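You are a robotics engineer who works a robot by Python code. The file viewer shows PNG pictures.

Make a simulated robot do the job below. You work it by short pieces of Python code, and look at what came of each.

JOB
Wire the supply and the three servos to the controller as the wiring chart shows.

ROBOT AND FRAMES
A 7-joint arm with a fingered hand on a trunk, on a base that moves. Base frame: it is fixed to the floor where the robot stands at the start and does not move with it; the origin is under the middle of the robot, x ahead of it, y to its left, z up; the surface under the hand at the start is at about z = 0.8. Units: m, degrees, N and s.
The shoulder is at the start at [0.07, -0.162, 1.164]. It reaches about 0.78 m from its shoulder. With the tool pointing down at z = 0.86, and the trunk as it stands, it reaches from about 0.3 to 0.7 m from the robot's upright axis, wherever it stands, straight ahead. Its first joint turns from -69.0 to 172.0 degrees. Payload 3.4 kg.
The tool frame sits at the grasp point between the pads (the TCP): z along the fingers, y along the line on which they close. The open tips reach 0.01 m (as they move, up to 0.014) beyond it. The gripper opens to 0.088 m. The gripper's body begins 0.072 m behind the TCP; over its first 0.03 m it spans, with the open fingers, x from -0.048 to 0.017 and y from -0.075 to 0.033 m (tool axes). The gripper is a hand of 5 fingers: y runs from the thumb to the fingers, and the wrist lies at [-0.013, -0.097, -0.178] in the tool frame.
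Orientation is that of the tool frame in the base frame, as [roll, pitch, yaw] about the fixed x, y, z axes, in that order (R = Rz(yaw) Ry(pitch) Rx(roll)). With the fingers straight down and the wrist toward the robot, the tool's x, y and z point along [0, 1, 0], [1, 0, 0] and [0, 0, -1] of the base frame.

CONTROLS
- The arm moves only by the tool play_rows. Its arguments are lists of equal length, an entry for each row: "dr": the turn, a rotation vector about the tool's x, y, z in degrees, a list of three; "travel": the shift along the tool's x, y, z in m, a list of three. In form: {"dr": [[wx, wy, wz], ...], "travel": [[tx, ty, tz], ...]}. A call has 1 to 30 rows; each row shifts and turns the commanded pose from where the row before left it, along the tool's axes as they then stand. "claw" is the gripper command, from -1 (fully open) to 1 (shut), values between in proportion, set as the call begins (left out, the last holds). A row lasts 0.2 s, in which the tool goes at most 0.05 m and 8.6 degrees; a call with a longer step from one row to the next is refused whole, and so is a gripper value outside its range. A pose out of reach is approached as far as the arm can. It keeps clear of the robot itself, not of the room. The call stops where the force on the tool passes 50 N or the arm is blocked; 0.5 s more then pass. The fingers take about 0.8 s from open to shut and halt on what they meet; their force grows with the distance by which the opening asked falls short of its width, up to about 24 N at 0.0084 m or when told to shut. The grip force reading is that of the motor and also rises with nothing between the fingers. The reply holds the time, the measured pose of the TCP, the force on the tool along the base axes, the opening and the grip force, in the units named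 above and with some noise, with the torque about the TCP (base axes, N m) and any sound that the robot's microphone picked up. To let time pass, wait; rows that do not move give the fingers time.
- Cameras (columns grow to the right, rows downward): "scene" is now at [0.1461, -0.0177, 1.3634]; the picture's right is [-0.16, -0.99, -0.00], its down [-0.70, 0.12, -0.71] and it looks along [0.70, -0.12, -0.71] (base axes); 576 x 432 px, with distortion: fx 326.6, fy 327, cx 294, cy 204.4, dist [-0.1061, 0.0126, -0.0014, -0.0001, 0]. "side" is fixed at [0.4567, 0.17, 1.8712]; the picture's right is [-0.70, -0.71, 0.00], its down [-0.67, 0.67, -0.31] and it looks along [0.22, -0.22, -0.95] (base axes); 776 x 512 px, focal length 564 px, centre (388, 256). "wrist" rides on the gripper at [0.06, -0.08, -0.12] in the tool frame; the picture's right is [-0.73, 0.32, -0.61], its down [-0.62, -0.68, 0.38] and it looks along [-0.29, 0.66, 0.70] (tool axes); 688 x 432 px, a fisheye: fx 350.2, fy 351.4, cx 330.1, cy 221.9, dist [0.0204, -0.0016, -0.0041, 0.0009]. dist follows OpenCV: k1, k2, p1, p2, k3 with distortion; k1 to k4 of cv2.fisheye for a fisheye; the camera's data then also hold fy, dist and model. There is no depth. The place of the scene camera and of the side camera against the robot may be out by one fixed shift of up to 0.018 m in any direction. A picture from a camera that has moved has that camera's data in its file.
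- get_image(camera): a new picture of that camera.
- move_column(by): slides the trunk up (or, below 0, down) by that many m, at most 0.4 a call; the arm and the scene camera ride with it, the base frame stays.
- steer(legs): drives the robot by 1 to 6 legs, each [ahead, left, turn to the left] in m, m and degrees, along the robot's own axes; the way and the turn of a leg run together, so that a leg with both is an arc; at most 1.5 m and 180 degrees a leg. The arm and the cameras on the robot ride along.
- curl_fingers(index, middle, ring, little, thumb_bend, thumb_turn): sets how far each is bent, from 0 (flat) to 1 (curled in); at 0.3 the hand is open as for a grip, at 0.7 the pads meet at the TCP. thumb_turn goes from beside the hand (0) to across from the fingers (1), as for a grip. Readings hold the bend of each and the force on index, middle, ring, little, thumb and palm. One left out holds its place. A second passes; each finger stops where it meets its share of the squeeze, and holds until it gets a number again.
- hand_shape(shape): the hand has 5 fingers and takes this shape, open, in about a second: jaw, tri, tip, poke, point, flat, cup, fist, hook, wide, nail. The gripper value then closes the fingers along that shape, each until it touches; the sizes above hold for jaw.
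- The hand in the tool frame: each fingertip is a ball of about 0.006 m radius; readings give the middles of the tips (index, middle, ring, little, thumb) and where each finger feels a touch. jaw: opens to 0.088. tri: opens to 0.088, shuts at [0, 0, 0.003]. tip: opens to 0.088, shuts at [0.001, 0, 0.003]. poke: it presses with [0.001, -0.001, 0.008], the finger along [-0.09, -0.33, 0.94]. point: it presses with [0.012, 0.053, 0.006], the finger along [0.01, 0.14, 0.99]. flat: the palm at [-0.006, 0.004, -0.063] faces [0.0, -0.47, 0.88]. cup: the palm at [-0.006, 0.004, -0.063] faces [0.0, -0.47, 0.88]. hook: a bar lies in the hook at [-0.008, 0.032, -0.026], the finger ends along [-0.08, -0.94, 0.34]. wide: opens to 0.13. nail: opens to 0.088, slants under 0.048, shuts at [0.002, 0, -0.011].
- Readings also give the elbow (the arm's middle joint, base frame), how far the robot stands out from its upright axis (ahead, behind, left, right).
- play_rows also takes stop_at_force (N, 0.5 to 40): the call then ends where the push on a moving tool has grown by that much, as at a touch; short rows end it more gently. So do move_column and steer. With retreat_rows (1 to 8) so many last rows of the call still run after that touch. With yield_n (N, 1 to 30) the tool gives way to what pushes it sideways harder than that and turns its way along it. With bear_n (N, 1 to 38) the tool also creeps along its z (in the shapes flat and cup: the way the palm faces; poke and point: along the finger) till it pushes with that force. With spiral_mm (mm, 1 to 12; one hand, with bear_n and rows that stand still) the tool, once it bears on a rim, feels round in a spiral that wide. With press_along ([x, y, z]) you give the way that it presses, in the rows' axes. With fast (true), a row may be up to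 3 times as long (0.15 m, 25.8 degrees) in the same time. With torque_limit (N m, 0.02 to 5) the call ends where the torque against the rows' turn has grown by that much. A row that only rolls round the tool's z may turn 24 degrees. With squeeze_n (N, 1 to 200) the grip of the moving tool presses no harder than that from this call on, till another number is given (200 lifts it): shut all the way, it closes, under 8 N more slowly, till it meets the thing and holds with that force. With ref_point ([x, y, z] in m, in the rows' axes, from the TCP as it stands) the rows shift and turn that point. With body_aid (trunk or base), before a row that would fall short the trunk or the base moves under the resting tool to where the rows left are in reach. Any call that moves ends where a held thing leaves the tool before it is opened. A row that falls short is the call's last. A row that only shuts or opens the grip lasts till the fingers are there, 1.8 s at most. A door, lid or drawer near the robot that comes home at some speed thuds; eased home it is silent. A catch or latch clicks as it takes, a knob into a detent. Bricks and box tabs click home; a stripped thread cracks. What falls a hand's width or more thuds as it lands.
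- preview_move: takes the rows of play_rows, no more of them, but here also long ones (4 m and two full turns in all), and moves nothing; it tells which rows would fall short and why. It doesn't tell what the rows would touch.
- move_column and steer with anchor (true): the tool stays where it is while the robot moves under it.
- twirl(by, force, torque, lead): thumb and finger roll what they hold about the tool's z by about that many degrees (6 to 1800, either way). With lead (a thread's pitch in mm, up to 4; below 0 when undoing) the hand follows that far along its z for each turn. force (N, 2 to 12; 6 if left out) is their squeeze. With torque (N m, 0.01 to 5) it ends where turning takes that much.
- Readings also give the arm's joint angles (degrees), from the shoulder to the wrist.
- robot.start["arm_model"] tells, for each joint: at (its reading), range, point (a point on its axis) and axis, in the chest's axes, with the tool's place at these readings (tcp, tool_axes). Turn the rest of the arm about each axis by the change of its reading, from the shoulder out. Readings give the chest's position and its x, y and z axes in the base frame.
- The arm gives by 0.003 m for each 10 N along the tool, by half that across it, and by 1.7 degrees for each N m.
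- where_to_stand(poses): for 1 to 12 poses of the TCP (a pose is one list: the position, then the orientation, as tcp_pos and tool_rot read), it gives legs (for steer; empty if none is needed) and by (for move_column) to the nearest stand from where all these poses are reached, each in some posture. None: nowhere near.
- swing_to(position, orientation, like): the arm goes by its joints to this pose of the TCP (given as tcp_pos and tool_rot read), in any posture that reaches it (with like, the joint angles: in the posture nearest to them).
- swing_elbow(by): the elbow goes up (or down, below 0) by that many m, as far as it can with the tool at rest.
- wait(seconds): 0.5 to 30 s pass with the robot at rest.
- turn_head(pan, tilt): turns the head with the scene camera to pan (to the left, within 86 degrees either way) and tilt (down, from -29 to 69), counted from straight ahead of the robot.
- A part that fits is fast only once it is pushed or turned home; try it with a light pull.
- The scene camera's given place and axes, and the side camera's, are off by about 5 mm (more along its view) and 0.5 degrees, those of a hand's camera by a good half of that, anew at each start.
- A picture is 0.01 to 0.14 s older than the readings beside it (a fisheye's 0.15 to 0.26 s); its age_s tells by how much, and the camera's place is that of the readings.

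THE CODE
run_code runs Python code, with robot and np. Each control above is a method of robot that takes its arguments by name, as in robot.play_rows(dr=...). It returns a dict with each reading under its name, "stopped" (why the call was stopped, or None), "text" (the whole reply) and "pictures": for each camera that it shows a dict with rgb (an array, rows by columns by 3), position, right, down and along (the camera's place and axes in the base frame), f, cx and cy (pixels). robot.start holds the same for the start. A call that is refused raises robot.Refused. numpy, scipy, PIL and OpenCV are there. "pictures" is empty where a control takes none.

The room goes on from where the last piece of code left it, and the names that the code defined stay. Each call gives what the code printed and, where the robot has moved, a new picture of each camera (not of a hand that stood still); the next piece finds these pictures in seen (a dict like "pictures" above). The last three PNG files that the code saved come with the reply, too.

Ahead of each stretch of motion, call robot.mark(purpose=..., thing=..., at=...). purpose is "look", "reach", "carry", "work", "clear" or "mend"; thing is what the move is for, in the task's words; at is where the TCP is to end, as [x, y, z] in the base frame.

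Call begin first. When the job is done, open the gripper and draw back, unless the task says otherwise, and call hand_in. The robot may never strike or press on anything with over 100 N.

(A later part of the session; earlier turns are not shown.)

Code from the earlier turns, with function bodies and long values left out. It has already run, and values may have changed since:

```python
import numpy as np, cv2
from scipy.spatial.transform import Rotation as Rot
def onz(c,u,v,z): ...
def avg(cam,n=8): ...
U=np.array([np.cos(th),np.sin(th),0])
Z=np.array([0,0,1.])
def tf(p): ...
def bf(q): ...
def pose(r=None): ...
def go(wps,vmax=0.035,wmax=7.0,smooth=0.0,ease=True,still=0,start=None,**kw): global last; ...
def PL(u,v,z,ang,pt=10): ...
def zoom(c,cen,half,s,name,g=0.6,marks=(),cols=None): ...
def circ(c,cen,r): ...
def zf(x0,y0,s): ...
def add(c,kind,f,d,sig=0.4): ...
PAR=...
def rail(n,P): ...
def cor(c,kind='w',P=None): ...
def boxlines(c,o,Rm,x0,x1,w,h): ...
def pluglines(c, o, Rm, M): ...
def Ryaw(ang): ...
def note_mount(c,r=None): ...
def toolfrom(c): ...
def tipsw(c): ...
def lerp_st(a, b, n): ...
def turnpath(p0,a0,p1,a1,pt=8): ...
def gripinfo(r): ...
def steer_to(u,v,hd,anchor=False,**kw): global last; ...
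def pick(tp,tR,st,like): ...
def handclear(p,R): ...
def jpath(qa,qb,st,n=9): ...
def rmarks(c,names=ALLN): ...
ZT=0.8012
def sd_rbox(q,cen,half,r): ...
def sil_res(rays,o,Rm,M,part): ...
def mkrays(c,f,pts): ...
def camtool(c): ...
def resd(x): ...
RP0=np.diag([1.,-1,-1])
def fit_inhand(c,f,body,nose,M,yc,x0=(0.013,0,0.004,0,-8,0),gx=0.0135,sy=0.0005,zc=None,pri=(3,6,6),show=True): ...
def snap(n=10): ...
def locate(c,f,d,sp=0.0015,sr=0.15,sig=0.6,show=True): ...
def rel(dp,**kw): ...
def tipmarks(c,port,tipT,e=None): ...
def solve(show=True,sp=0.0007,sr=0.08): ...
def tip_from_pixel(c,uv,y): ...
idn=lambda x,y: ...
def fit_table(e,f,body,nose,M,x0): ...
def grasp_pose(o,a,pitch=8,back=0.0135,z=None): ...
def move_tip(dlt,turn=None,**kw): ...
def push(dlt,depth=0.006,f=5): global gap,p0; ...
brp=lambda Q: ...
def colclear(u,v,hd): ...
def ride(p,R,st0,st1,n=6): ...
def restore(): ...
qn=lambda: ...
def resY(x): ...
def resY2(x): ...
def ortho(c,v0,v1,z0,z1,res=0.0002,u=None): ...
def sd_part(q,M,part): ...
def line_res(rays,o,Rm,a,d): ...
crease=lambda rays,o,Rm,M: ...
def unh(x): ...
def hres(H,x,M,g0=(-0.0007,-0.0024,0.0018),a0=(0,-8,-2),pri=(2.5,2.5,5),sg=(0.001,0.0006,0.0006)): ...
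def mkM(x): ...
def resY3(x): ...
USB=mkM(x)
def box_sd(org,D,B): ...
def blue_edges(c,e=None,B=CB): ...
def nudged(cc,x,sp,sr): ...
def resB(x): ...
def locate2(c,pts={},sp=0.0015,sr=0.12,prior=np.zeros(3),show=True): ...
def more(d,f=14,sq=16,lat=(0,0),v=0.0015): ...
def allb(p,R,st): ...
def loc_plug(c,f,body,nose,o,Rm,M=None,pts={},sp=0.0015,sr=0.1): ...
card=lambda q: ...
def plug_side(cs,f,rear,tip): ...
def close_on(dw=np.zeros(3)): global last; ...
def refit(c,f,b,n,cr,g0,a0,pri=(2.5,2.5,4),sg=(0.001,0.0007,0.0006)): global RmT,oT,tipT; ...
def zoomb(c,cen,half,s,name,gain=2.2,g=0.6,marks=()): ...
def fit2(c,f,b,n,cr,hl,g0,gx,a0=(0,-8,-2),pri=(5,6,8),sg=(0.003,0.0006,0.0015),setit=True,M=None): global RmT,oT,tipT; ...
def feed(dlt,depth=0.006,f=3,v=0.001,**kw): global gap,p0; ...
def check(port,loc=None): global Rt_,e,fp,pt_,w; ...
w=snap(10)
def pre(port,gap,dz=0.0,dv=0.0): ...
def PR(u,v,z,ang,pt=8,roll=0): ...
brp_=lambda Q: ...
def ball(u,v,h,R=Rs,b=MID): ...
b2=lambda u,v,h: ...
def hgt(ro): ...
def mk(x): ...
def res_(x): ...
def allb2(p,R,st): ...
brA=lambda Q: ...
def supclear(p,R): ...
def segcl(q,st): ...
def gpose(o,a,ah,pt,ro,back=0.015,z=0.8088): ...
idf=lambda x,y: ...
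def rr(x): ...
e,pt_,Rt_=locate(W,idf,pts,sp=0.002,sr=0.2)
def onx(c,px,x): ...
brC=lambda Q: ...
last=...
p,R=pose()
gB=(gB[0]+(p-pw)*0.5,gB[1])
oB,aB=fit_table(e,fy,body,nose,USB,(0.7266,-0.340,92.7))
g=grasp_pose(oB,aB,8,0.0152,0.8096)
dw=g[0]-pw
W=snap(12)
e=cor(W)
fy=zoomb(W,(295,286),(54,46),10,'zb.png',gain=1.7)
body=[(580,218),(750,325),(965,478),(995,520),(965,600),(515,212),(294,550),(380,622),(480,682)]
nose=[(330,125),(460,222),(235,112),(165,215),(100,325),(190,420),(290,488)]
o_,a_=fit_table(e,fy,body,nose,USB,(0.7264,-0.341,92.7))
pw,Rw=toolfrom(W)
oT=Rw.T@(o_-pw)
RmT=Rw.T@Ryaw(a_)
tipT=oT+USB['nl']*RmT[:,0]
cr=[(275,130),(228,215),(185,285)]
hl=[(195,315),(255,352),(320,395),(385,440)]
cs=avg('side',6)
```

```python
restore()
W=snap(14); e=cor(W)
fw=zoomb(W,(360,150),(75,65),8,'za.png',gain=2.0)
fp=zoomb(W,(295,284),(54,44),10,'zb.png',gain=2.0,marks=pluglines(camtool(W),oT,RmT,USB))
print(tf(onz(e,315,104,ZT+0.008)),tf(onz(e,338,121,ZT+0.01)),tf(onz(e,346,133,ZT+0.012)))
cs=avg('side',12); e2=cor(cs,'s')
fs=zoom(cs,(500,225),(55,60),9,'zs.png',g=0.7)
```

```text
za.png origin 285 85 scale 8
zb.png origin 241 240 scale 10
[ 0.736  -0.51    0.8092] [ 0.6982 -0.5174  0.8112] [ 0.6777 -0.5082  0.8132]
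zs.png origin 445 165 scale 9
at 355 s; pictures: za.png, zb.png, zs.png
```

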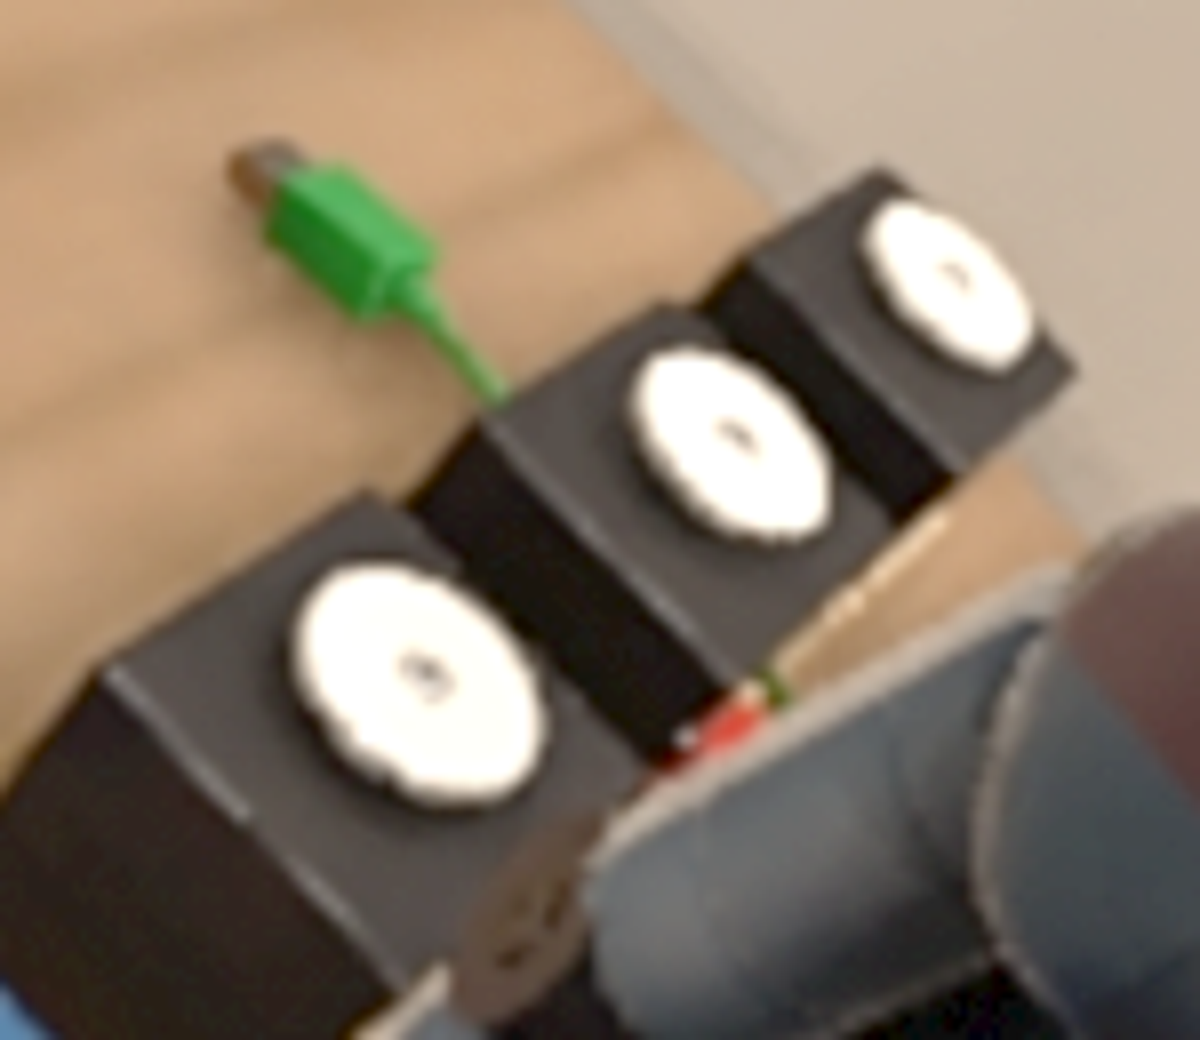

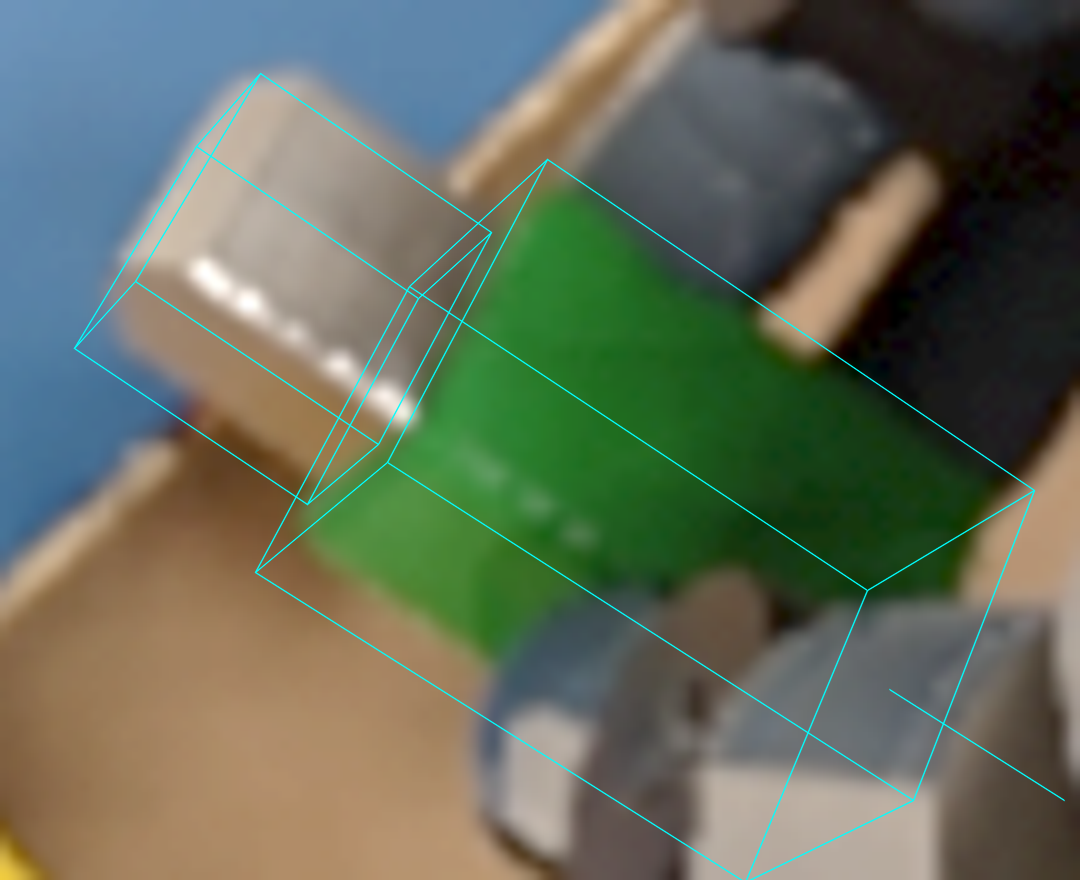

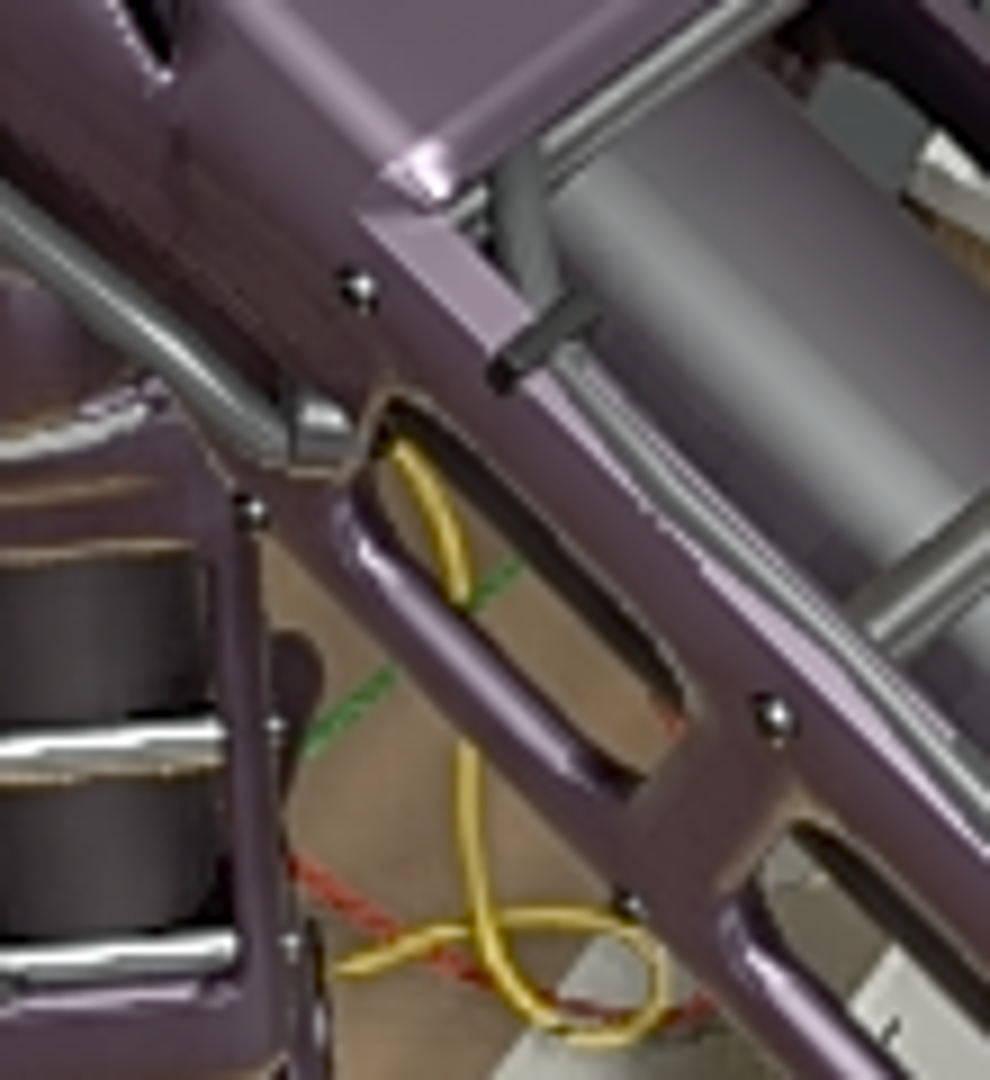

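```python
restore()
b=[(590,198),(700,290),(850,372),(985,480),(995,510),(535,205),(303,535),(390,607),(480,665)]
n=[(330,82),(440,165),(240,78),(170,175),(118,290),(135,352),(260,452)]
cr=[(285,115),(245,185),(210,245)]; hl=[(205,275),(248,302),(340,368),(395,405)]
s=fit2(W,fp,b,n,cr,hl,(-0.0002,-0.002,0.0055),0.0145,a0=(1.5,-7,1),pri=(3,4,3),sg=(0.001,0.0006,0.0008))
RmT=Rot.from_euler('xyz',[0.3,s.x[4]+0.5,s.x[5]],degrees=True).as_matrix()@RP0
P=pre('p2',0.019,0.001); print(tf(P[0]))
go([(bf([0.575,-0.197,0.905]),P[1]),(P[0]+Z*0.02,P[1]),P],vmax=0.022,wmax=6,smooth=0.6,still=3); gripinfo(last); print(tf(pose()[0]-P[0])*1e3)
check('p2')
fw=zoomb(w,(300,200),(150,130),4,'za.png',gain=1.8)
fp=zoomb(w,(300,282),(56,46),11,'zb.png',gain=2.0)
```

```text
[15.  -2.2  6.3  3.4 -5.   0.6] ± [0.2 0.3 0.5 0.9 0.7 0.5] rms 1.29 grip [ 0.0005 -0.0023  0.005 ] tip [ 0.027  -0.0021  0.0073]
[ 0.5679 -0.1878  0.8393]
t 357.8 stop None tcp(uvz) [ 0.569  -0.1913  0.8393] x [0.9967 0.0087 0.0802] z [ 0.0802 -0.001  -0.9968]
  F(uvz) [-0.2 -0.6  0.3] T [ 0.01 -0.02  0.03] w 0.0104 ff 11.6 [4.7, 6.8, 0.0, 0.0, 11.2, 0.1] q [15.1, 76.3, -96.1, 94.5, 60.2, -53.4, -154.7] elb [ 0.5821 -0.1464  1.268 ] chest [ 0.1202 -0.1294  1.3692]
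  > mean force: [0.1, -0.08, -0.08]
  > touch: [[0.0085, 0.0061, 0.0027], [-0.0072, 0.006, 0.0032], -, -, [0.0009, -0.0099, 0.0031]]
  > joints allow a turn about the tool's z of: [290.0, -120.0]
357.8 idx [ 8.2 10.6  3.1] mid [-7.4  9.2  3.4] th [  0.3 -13.4   3.1] yaw 5.1 [4.7, 6.8, 0.0, 0.0, 11.2, 0.1] [0.66, 0.67, 1.0, 1.0, 0.64, 1.0]
[ 1.0728 -3.4164  0.0077]
63 edge pts; shift uvz mm [-0.14 -0.08 -0.84] turn [ 0.01 -0.01  0.09] rms 0.32
zp.png origin 253 240 scale 12
tip to port [17.1114  4.3418 -1.5396]
za.png origin 150 70 scale 4
zb.png origin 244 236 scale 11
at 358 s; pictures: scene, wrist, side, zp.png, za.png, zb.png
```

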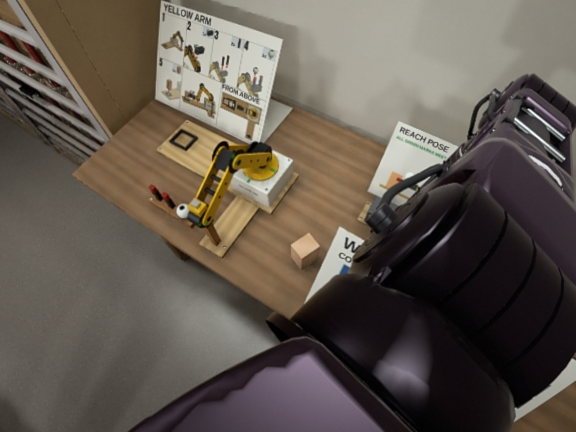

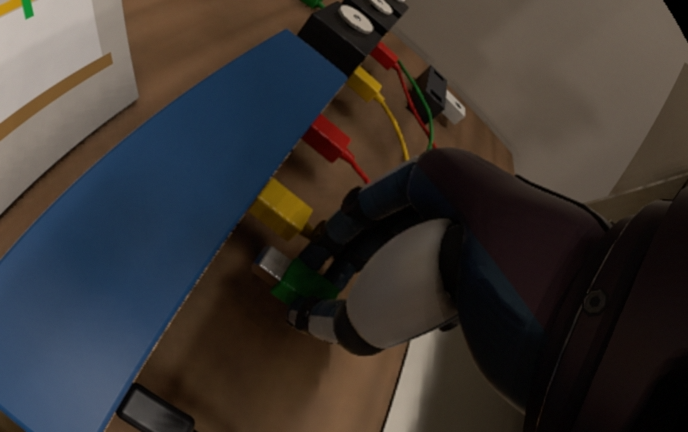

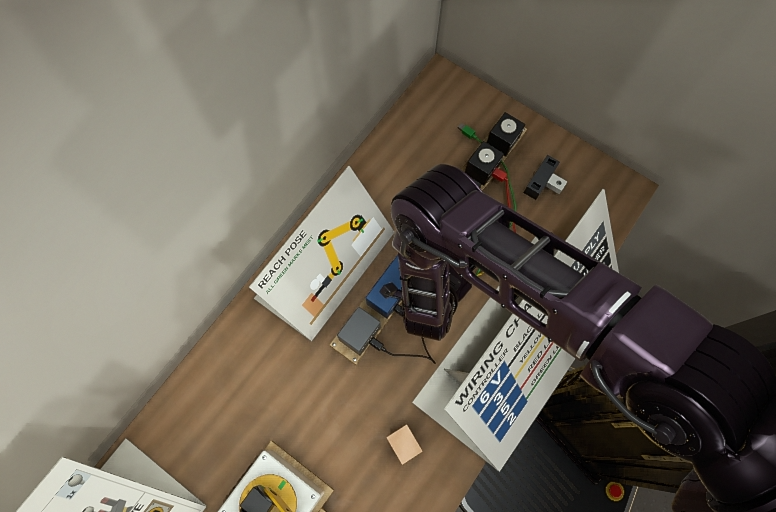

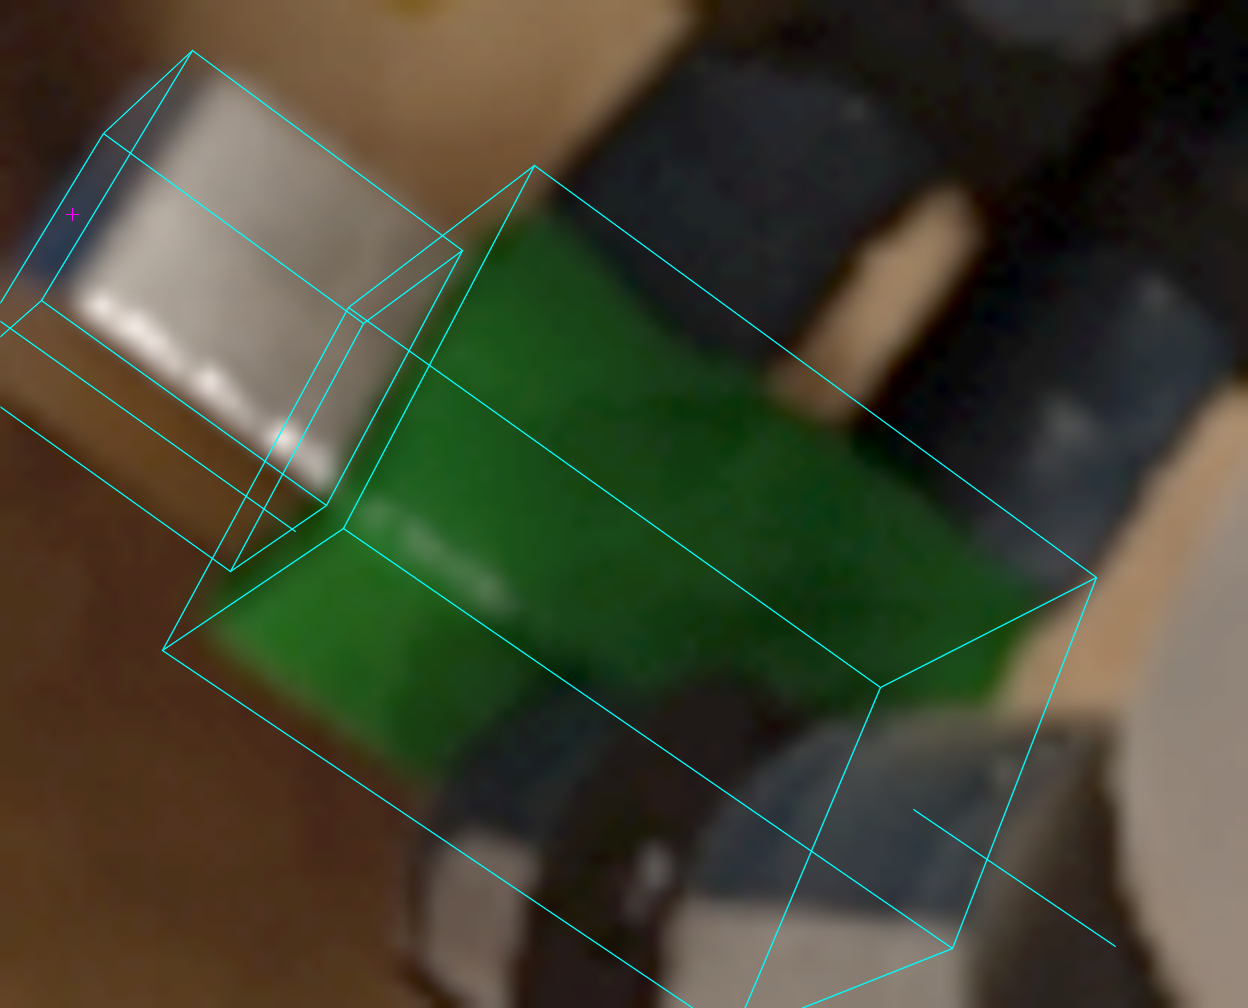

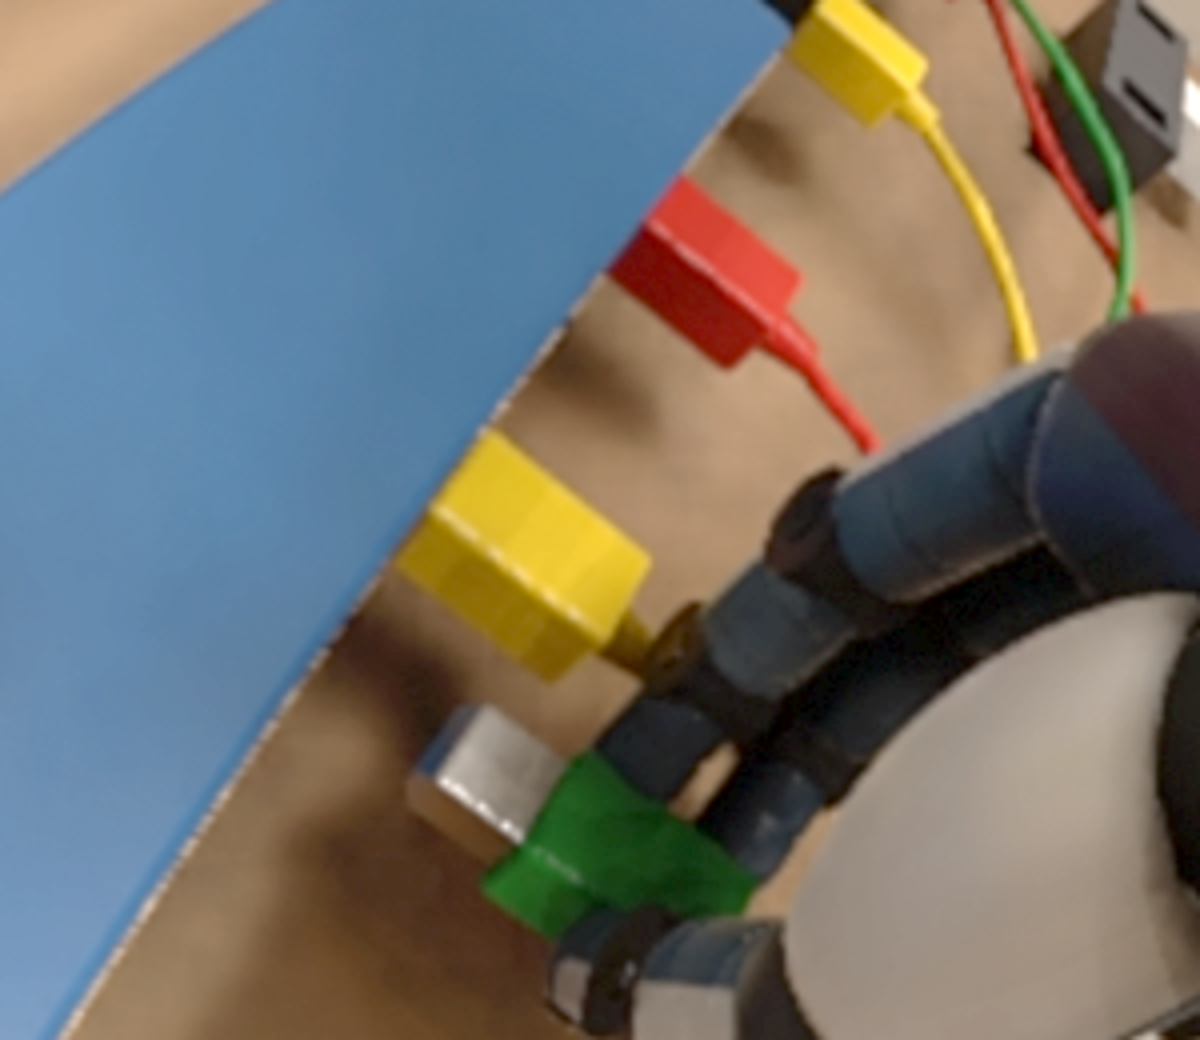

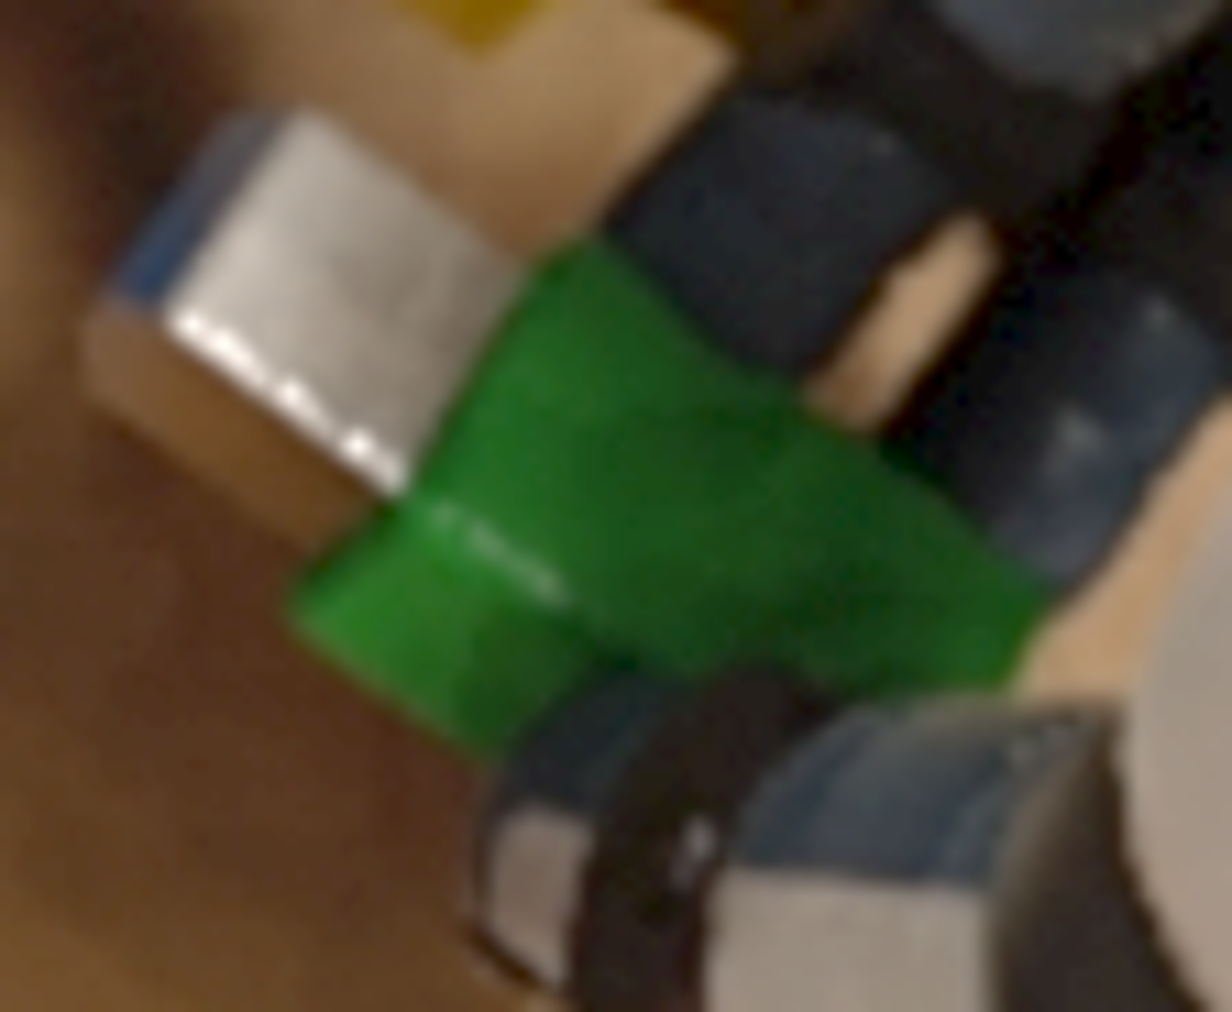

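```python
restore()
W=w
b=[(830,410),(1030,575),(1052,610),(570,238),(288,610),(370,682),(470,752)]
n=[(335,125),(500,250),(235,115),(160,215),(82,350),(170,452),(290,545)]
cr=[(265,160),(215,235),(175,295)]; hl=[(188,323),(225,348),(290,392),(357,443)]
for a0,pri in (((2,-5,1),(3,3,3)),((2,-7,2),(3,1.5,3)),((2,-4,0),(3,3,1))):
    s=fit2(W,fp,b,n,cr,hl,(0.0,-0.0022,0.0054),0.0145,a0=a0,pri=pri,sg=(0.001,0.0005,0.0007))
    print('   tip to port',tf(rail('p2',PAR)-(pt_+Rt_@tipT))*1e3, 'axis',tf(Rt_@RmT[:,0]).round(3))
# check of the location against the seated yellow plug
fw=zoomb(W,(280,208),(40,36),12,'za.png',gain=1.8,marks=pluglines(e,rail('p3',PAR),Ryaw(0),USB))
```

```text
[15.4 -1.4  7.   4.2 -7.1  3.4] ± [0.2 0.3 0.5 0.9 0.7 0.5] rms 0.91 grip [ 0.0011 -0.0023  0.0052] tip [ 0.0274 -0.0007  0.0085]
   tip to port [16.6245  5.7148 -0.4064] axis [ 0.998 -0.052 -0.043]
[15.4 -1.3  7.1  3.5 -7.6  3.9] ± [0.2 0.3 0.5 0.9 0.7 0.6] rms 0.91 grip [ 0.001  -0.0023  0.0052] tip [ 0.0273 -0.0005  0.0087]
   tip to port [16.6807  5.9261 -0.1831] axis [ 0.997 -0.06  -0.051]
[15.5 -1.5  6.9  4.6 -6.7  2.8] ± [0.2 0.3 0.5 0.9 0.8 0.5] rms 1.09 grip [ 0.0011 -0.0022  0.0052] tip [ 0.0274 -0.0009  0.0083]
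   tip to port [16.556   5.4827 -0.6636] axis [ 0.999 -0.041 -0.035]
za.png origin 240 172 scale 12
at 358 s; pictures: za.png
```

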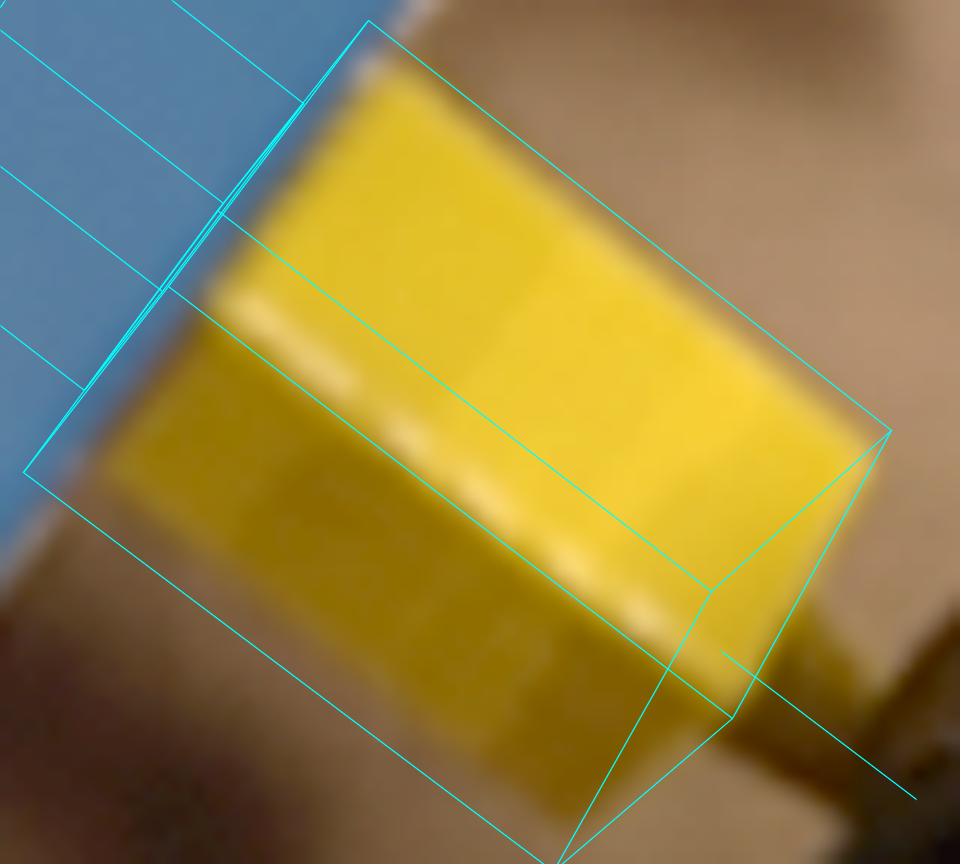

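```python
restore()
RmT=Rot.from_euler('xyz',[1.5,-6.6,3.2],degrees=True).as_matrix()@RP0; tipT=np.array([0.0274,-0.0008,0.0083]); oT=tipT-USB['nl']*RmT[:,0]
d=rail('p2',PAR)-(pt_+Rt_@tipT); print(tf(d)*1e3)
turn=Ryaw(0)@(Rt_@RmT).T; print(tf(Rot.from_matrix(turn).as_rotvec(degrees=True)))
robot.mark(purpose='work',thing='push the green plug into controller port 2',at=[float(x) for x in pose()[0]+d+U*0.012])
p,R=pose(); R2=turn@R; tipw=p+R@tipT; dd=d-U*0.0045+Z*0.0003
go([(tipw+dd-U*0.007-R2@tipT,R2),(tipw+dd-R2@tipT,R2)],vmax=0.004,ease=False,still=2); gripinfo(last)
check('p2')
fp=zoomb(w,(300,282),(56,46),11,'zb.png',gain=2.2)
```

```text
[16.5961  5.5922 -0.6242]
[-1.6517 -1.9203  2.7727]
t 359.4 stop None tcp(uvz) [ 0.5804 -0.1863  0.8392] x [0.9918 0.0589 0.1132] z [ 0.115  -0.0281 -0.993 ]
  F(uvz) [-0.4 -1.1 -0.4] T [0.01 0.01 0.02] w 0.0101 ff 11.9 [4.6, 6.7, 0.0, 0.1, 11.1, 0.0] q [16.2, 75.0, -96.0, 92.9, 58.4, -56.9, -155.3] elb [ 0.58   -0.1421  1.263 ] chest [ 0.1202 -0.1293  1.3692]
  > mean force: [-0.23, -0.19, -0.43]
  > touch: [[0.0078, 0.007, 0.0028], [-0.008, 0.0062, 0.0027], -, -, [0.0004, -0.0087, 0.0028]]
  > joints allow a turn about the tool's z of: [90.0, -110.0]
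359.4 idx [ 8.2 10.6  3.1] mid [-8.3  9.7  3.3] th [ -0.2 -12.7   2.8] yaw 3.1 [4.6, 6.7, 0.0, 0.1, 11.1, 0.0] [0.66, 0.67, 1.0, 1.0, 0.64, 1.0]
70 edge pts; shift uvz mm [ 0.71  1.97 -1.2 ] turn [-0.05  0.02 -0.07] rms 0.38
zp.png origin 253 240 scale 12
tip to port [ 4.7715 -1.4808 -0.2226]
zb.png origin 244 236 scale 11
at 359 s; pictures: scene, wrist, side, zp.png, zb.png
```

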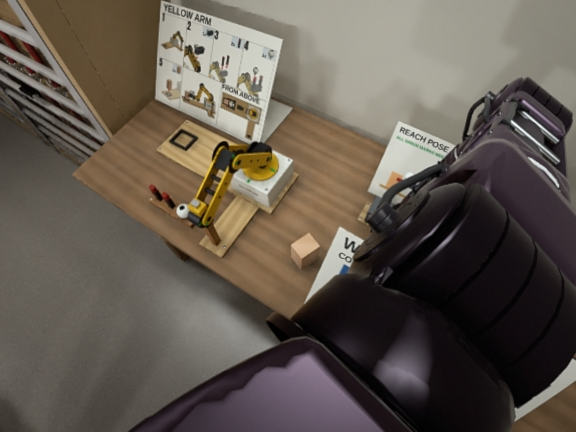

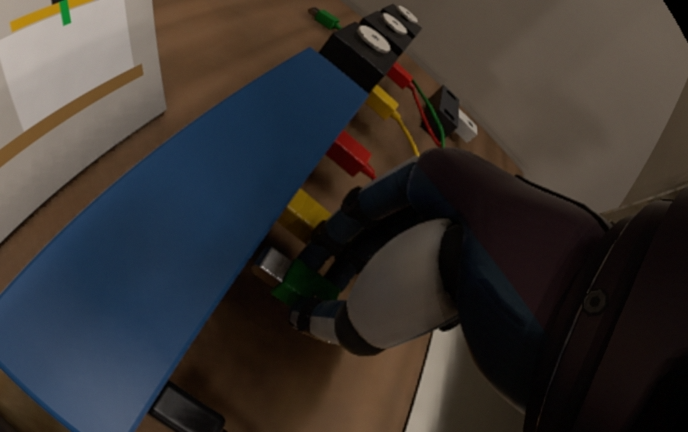

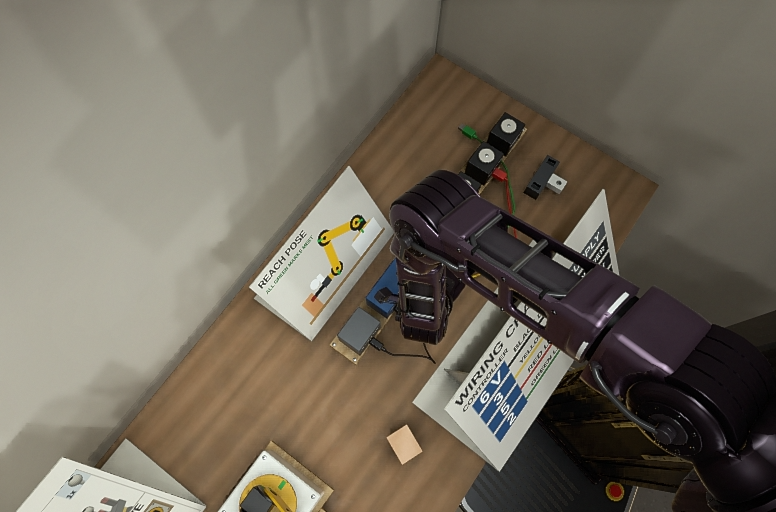

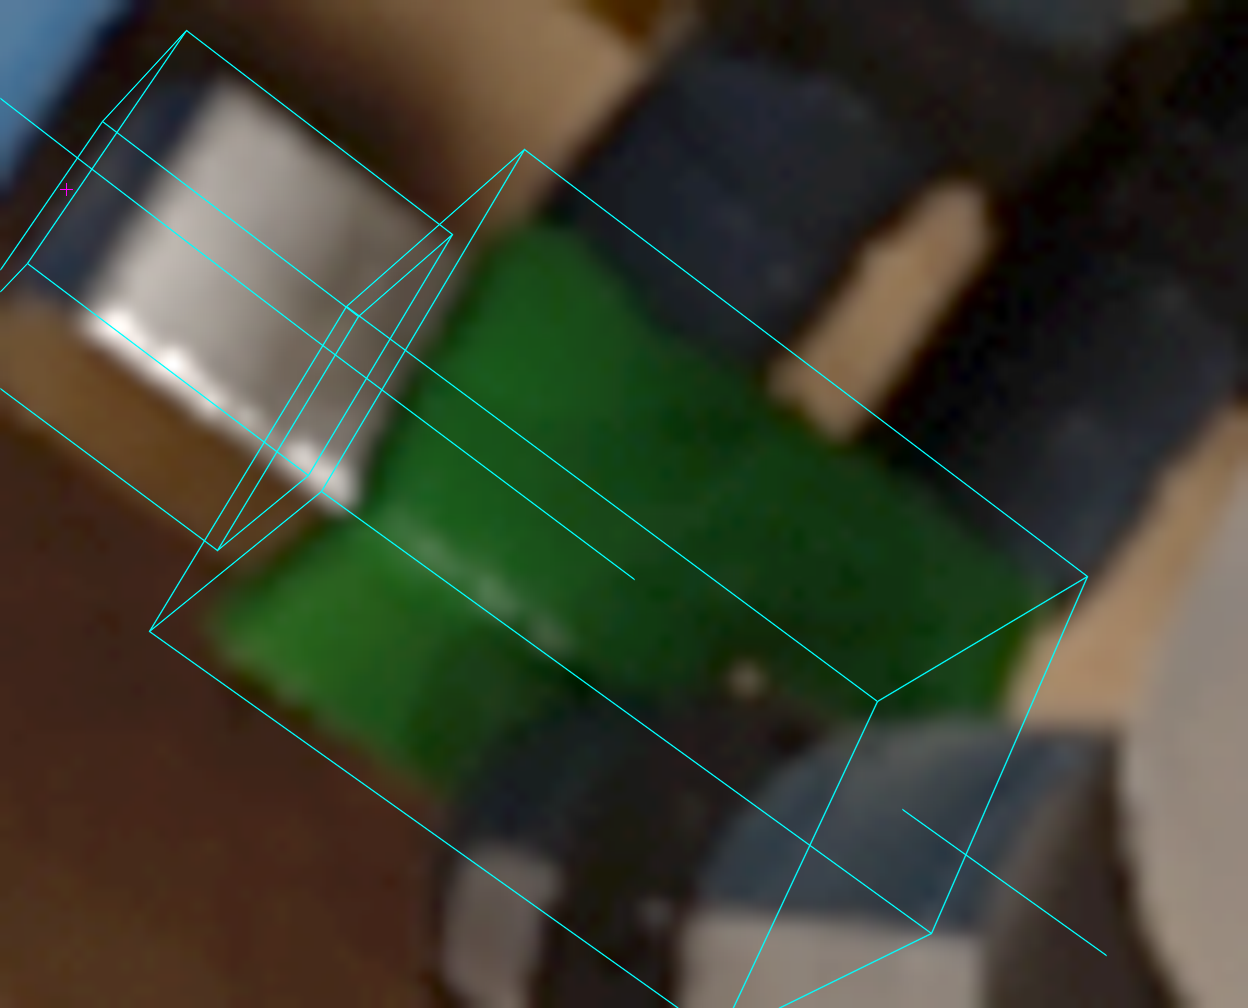

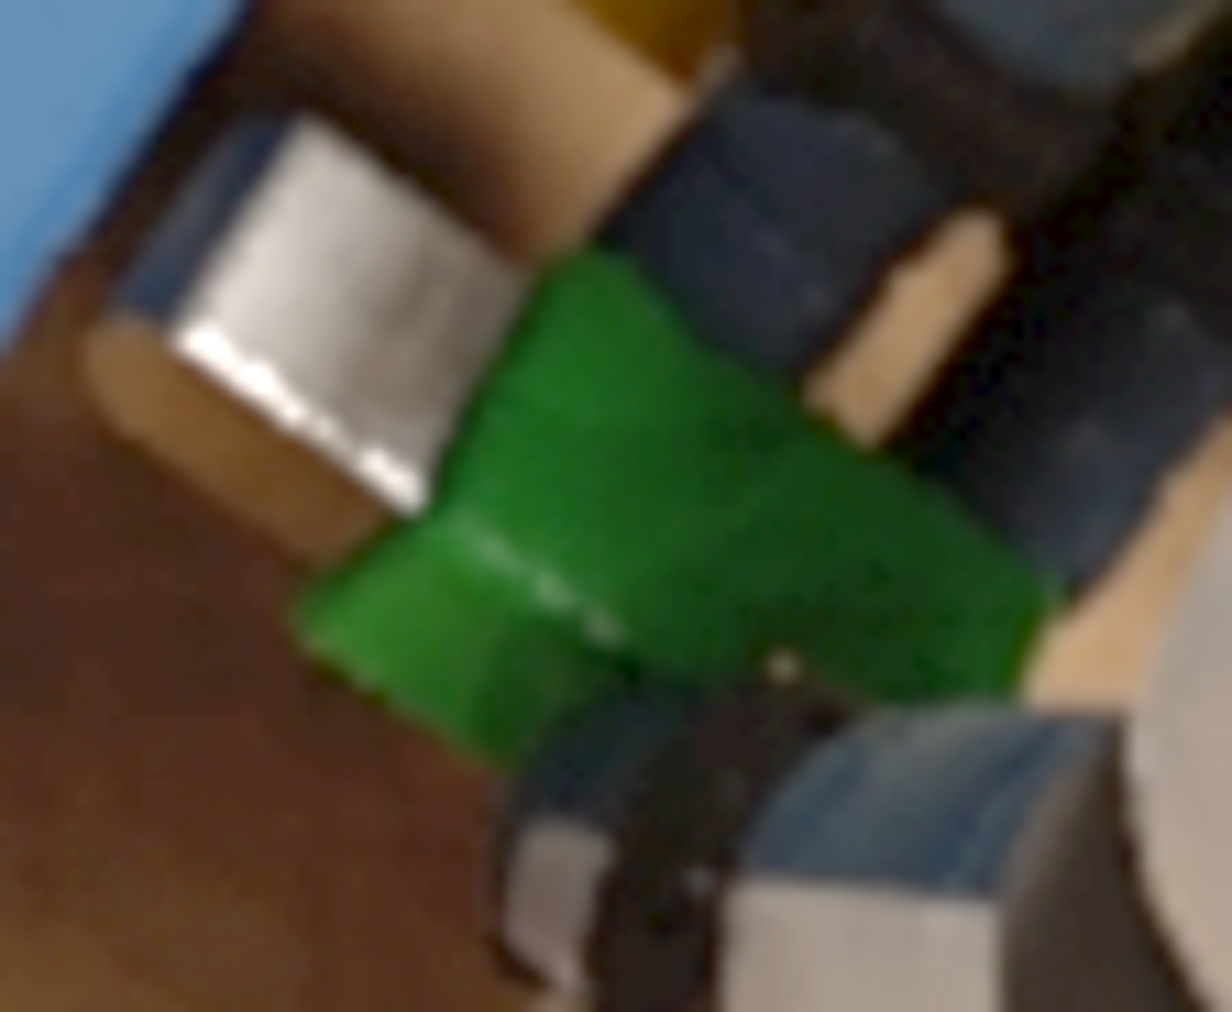

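```python
restore()
import inspect
print(pose()); print(tf(pose()[0]))
```

```text
(array([ 0.6033, -0.0869,  0.8392]), array([[ 0.9681,  0.221 ,  0.1181],
       [ 0.2235, -0.9747, -0.0086],
       [ 0.1132,  0.0347, -0.993 ]]))
[ 0.5804 -0.1863  0.8392]
at 359 s; pictures: none, as the robot has not moved
```

```python
restore()
b_=[(830,420),(1035,580),(1058,615),(575,250),(295,622),(380,697),(490,770)]
n_=[(335,132),(500,256),(238,122),(165,222),(85,365),(180,465),(300,558)]
cr_=[(272,165),(222,245),(182,310)]
hl_=[(200,340),(240,368),(290,403),(380,470)]
s=fit2(w,fp,b_,n_,cr_,hl_,(0.0005,-0.0023,0.0052),0.0145,a0=(2,-7,2),pri=(3,3,3),sg=(0.001,0.0005,0.0007))
print('tip to port',tf(rail('p2',PAR)-(pt_+Rt_@tipT))*1e3)
Rw=Rt_@RmT
print('plug axis',tf(Rw[:,0]),'side',tf(Rw[:,1]))
zoomb(w,(244+48,236+40),(52,42),12,'zp.png',gain=1.7,marks=pluglines(camtool(w),oT,RmT,USB)+tipmarks(w,'p2',tipT,e))
zoomb(w,(344,216),(344,216),2,'zw.png',gain=1.4)
```

```text
[15.2 -1.8  6.7  3.7 -6.2  2.6] ± [0.2 0.3 0.5 0.9 0.7 0.5] rms 0.84 grip [ 0.0008 -0.0025  0.0051] tip [ 0.0272 -0.0013  0.008 ]
tip to port [ 5.0741 -1.9689 -0.5193]
plug axis [0.9999 0.0116 0.005 ] side [-0.0118  0.9994  0.0338]
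zp.png origin 240 234 scale 12
zw.png origin 0 0 scale 2
at 359 s; pictures: zp.png, zw.png
```

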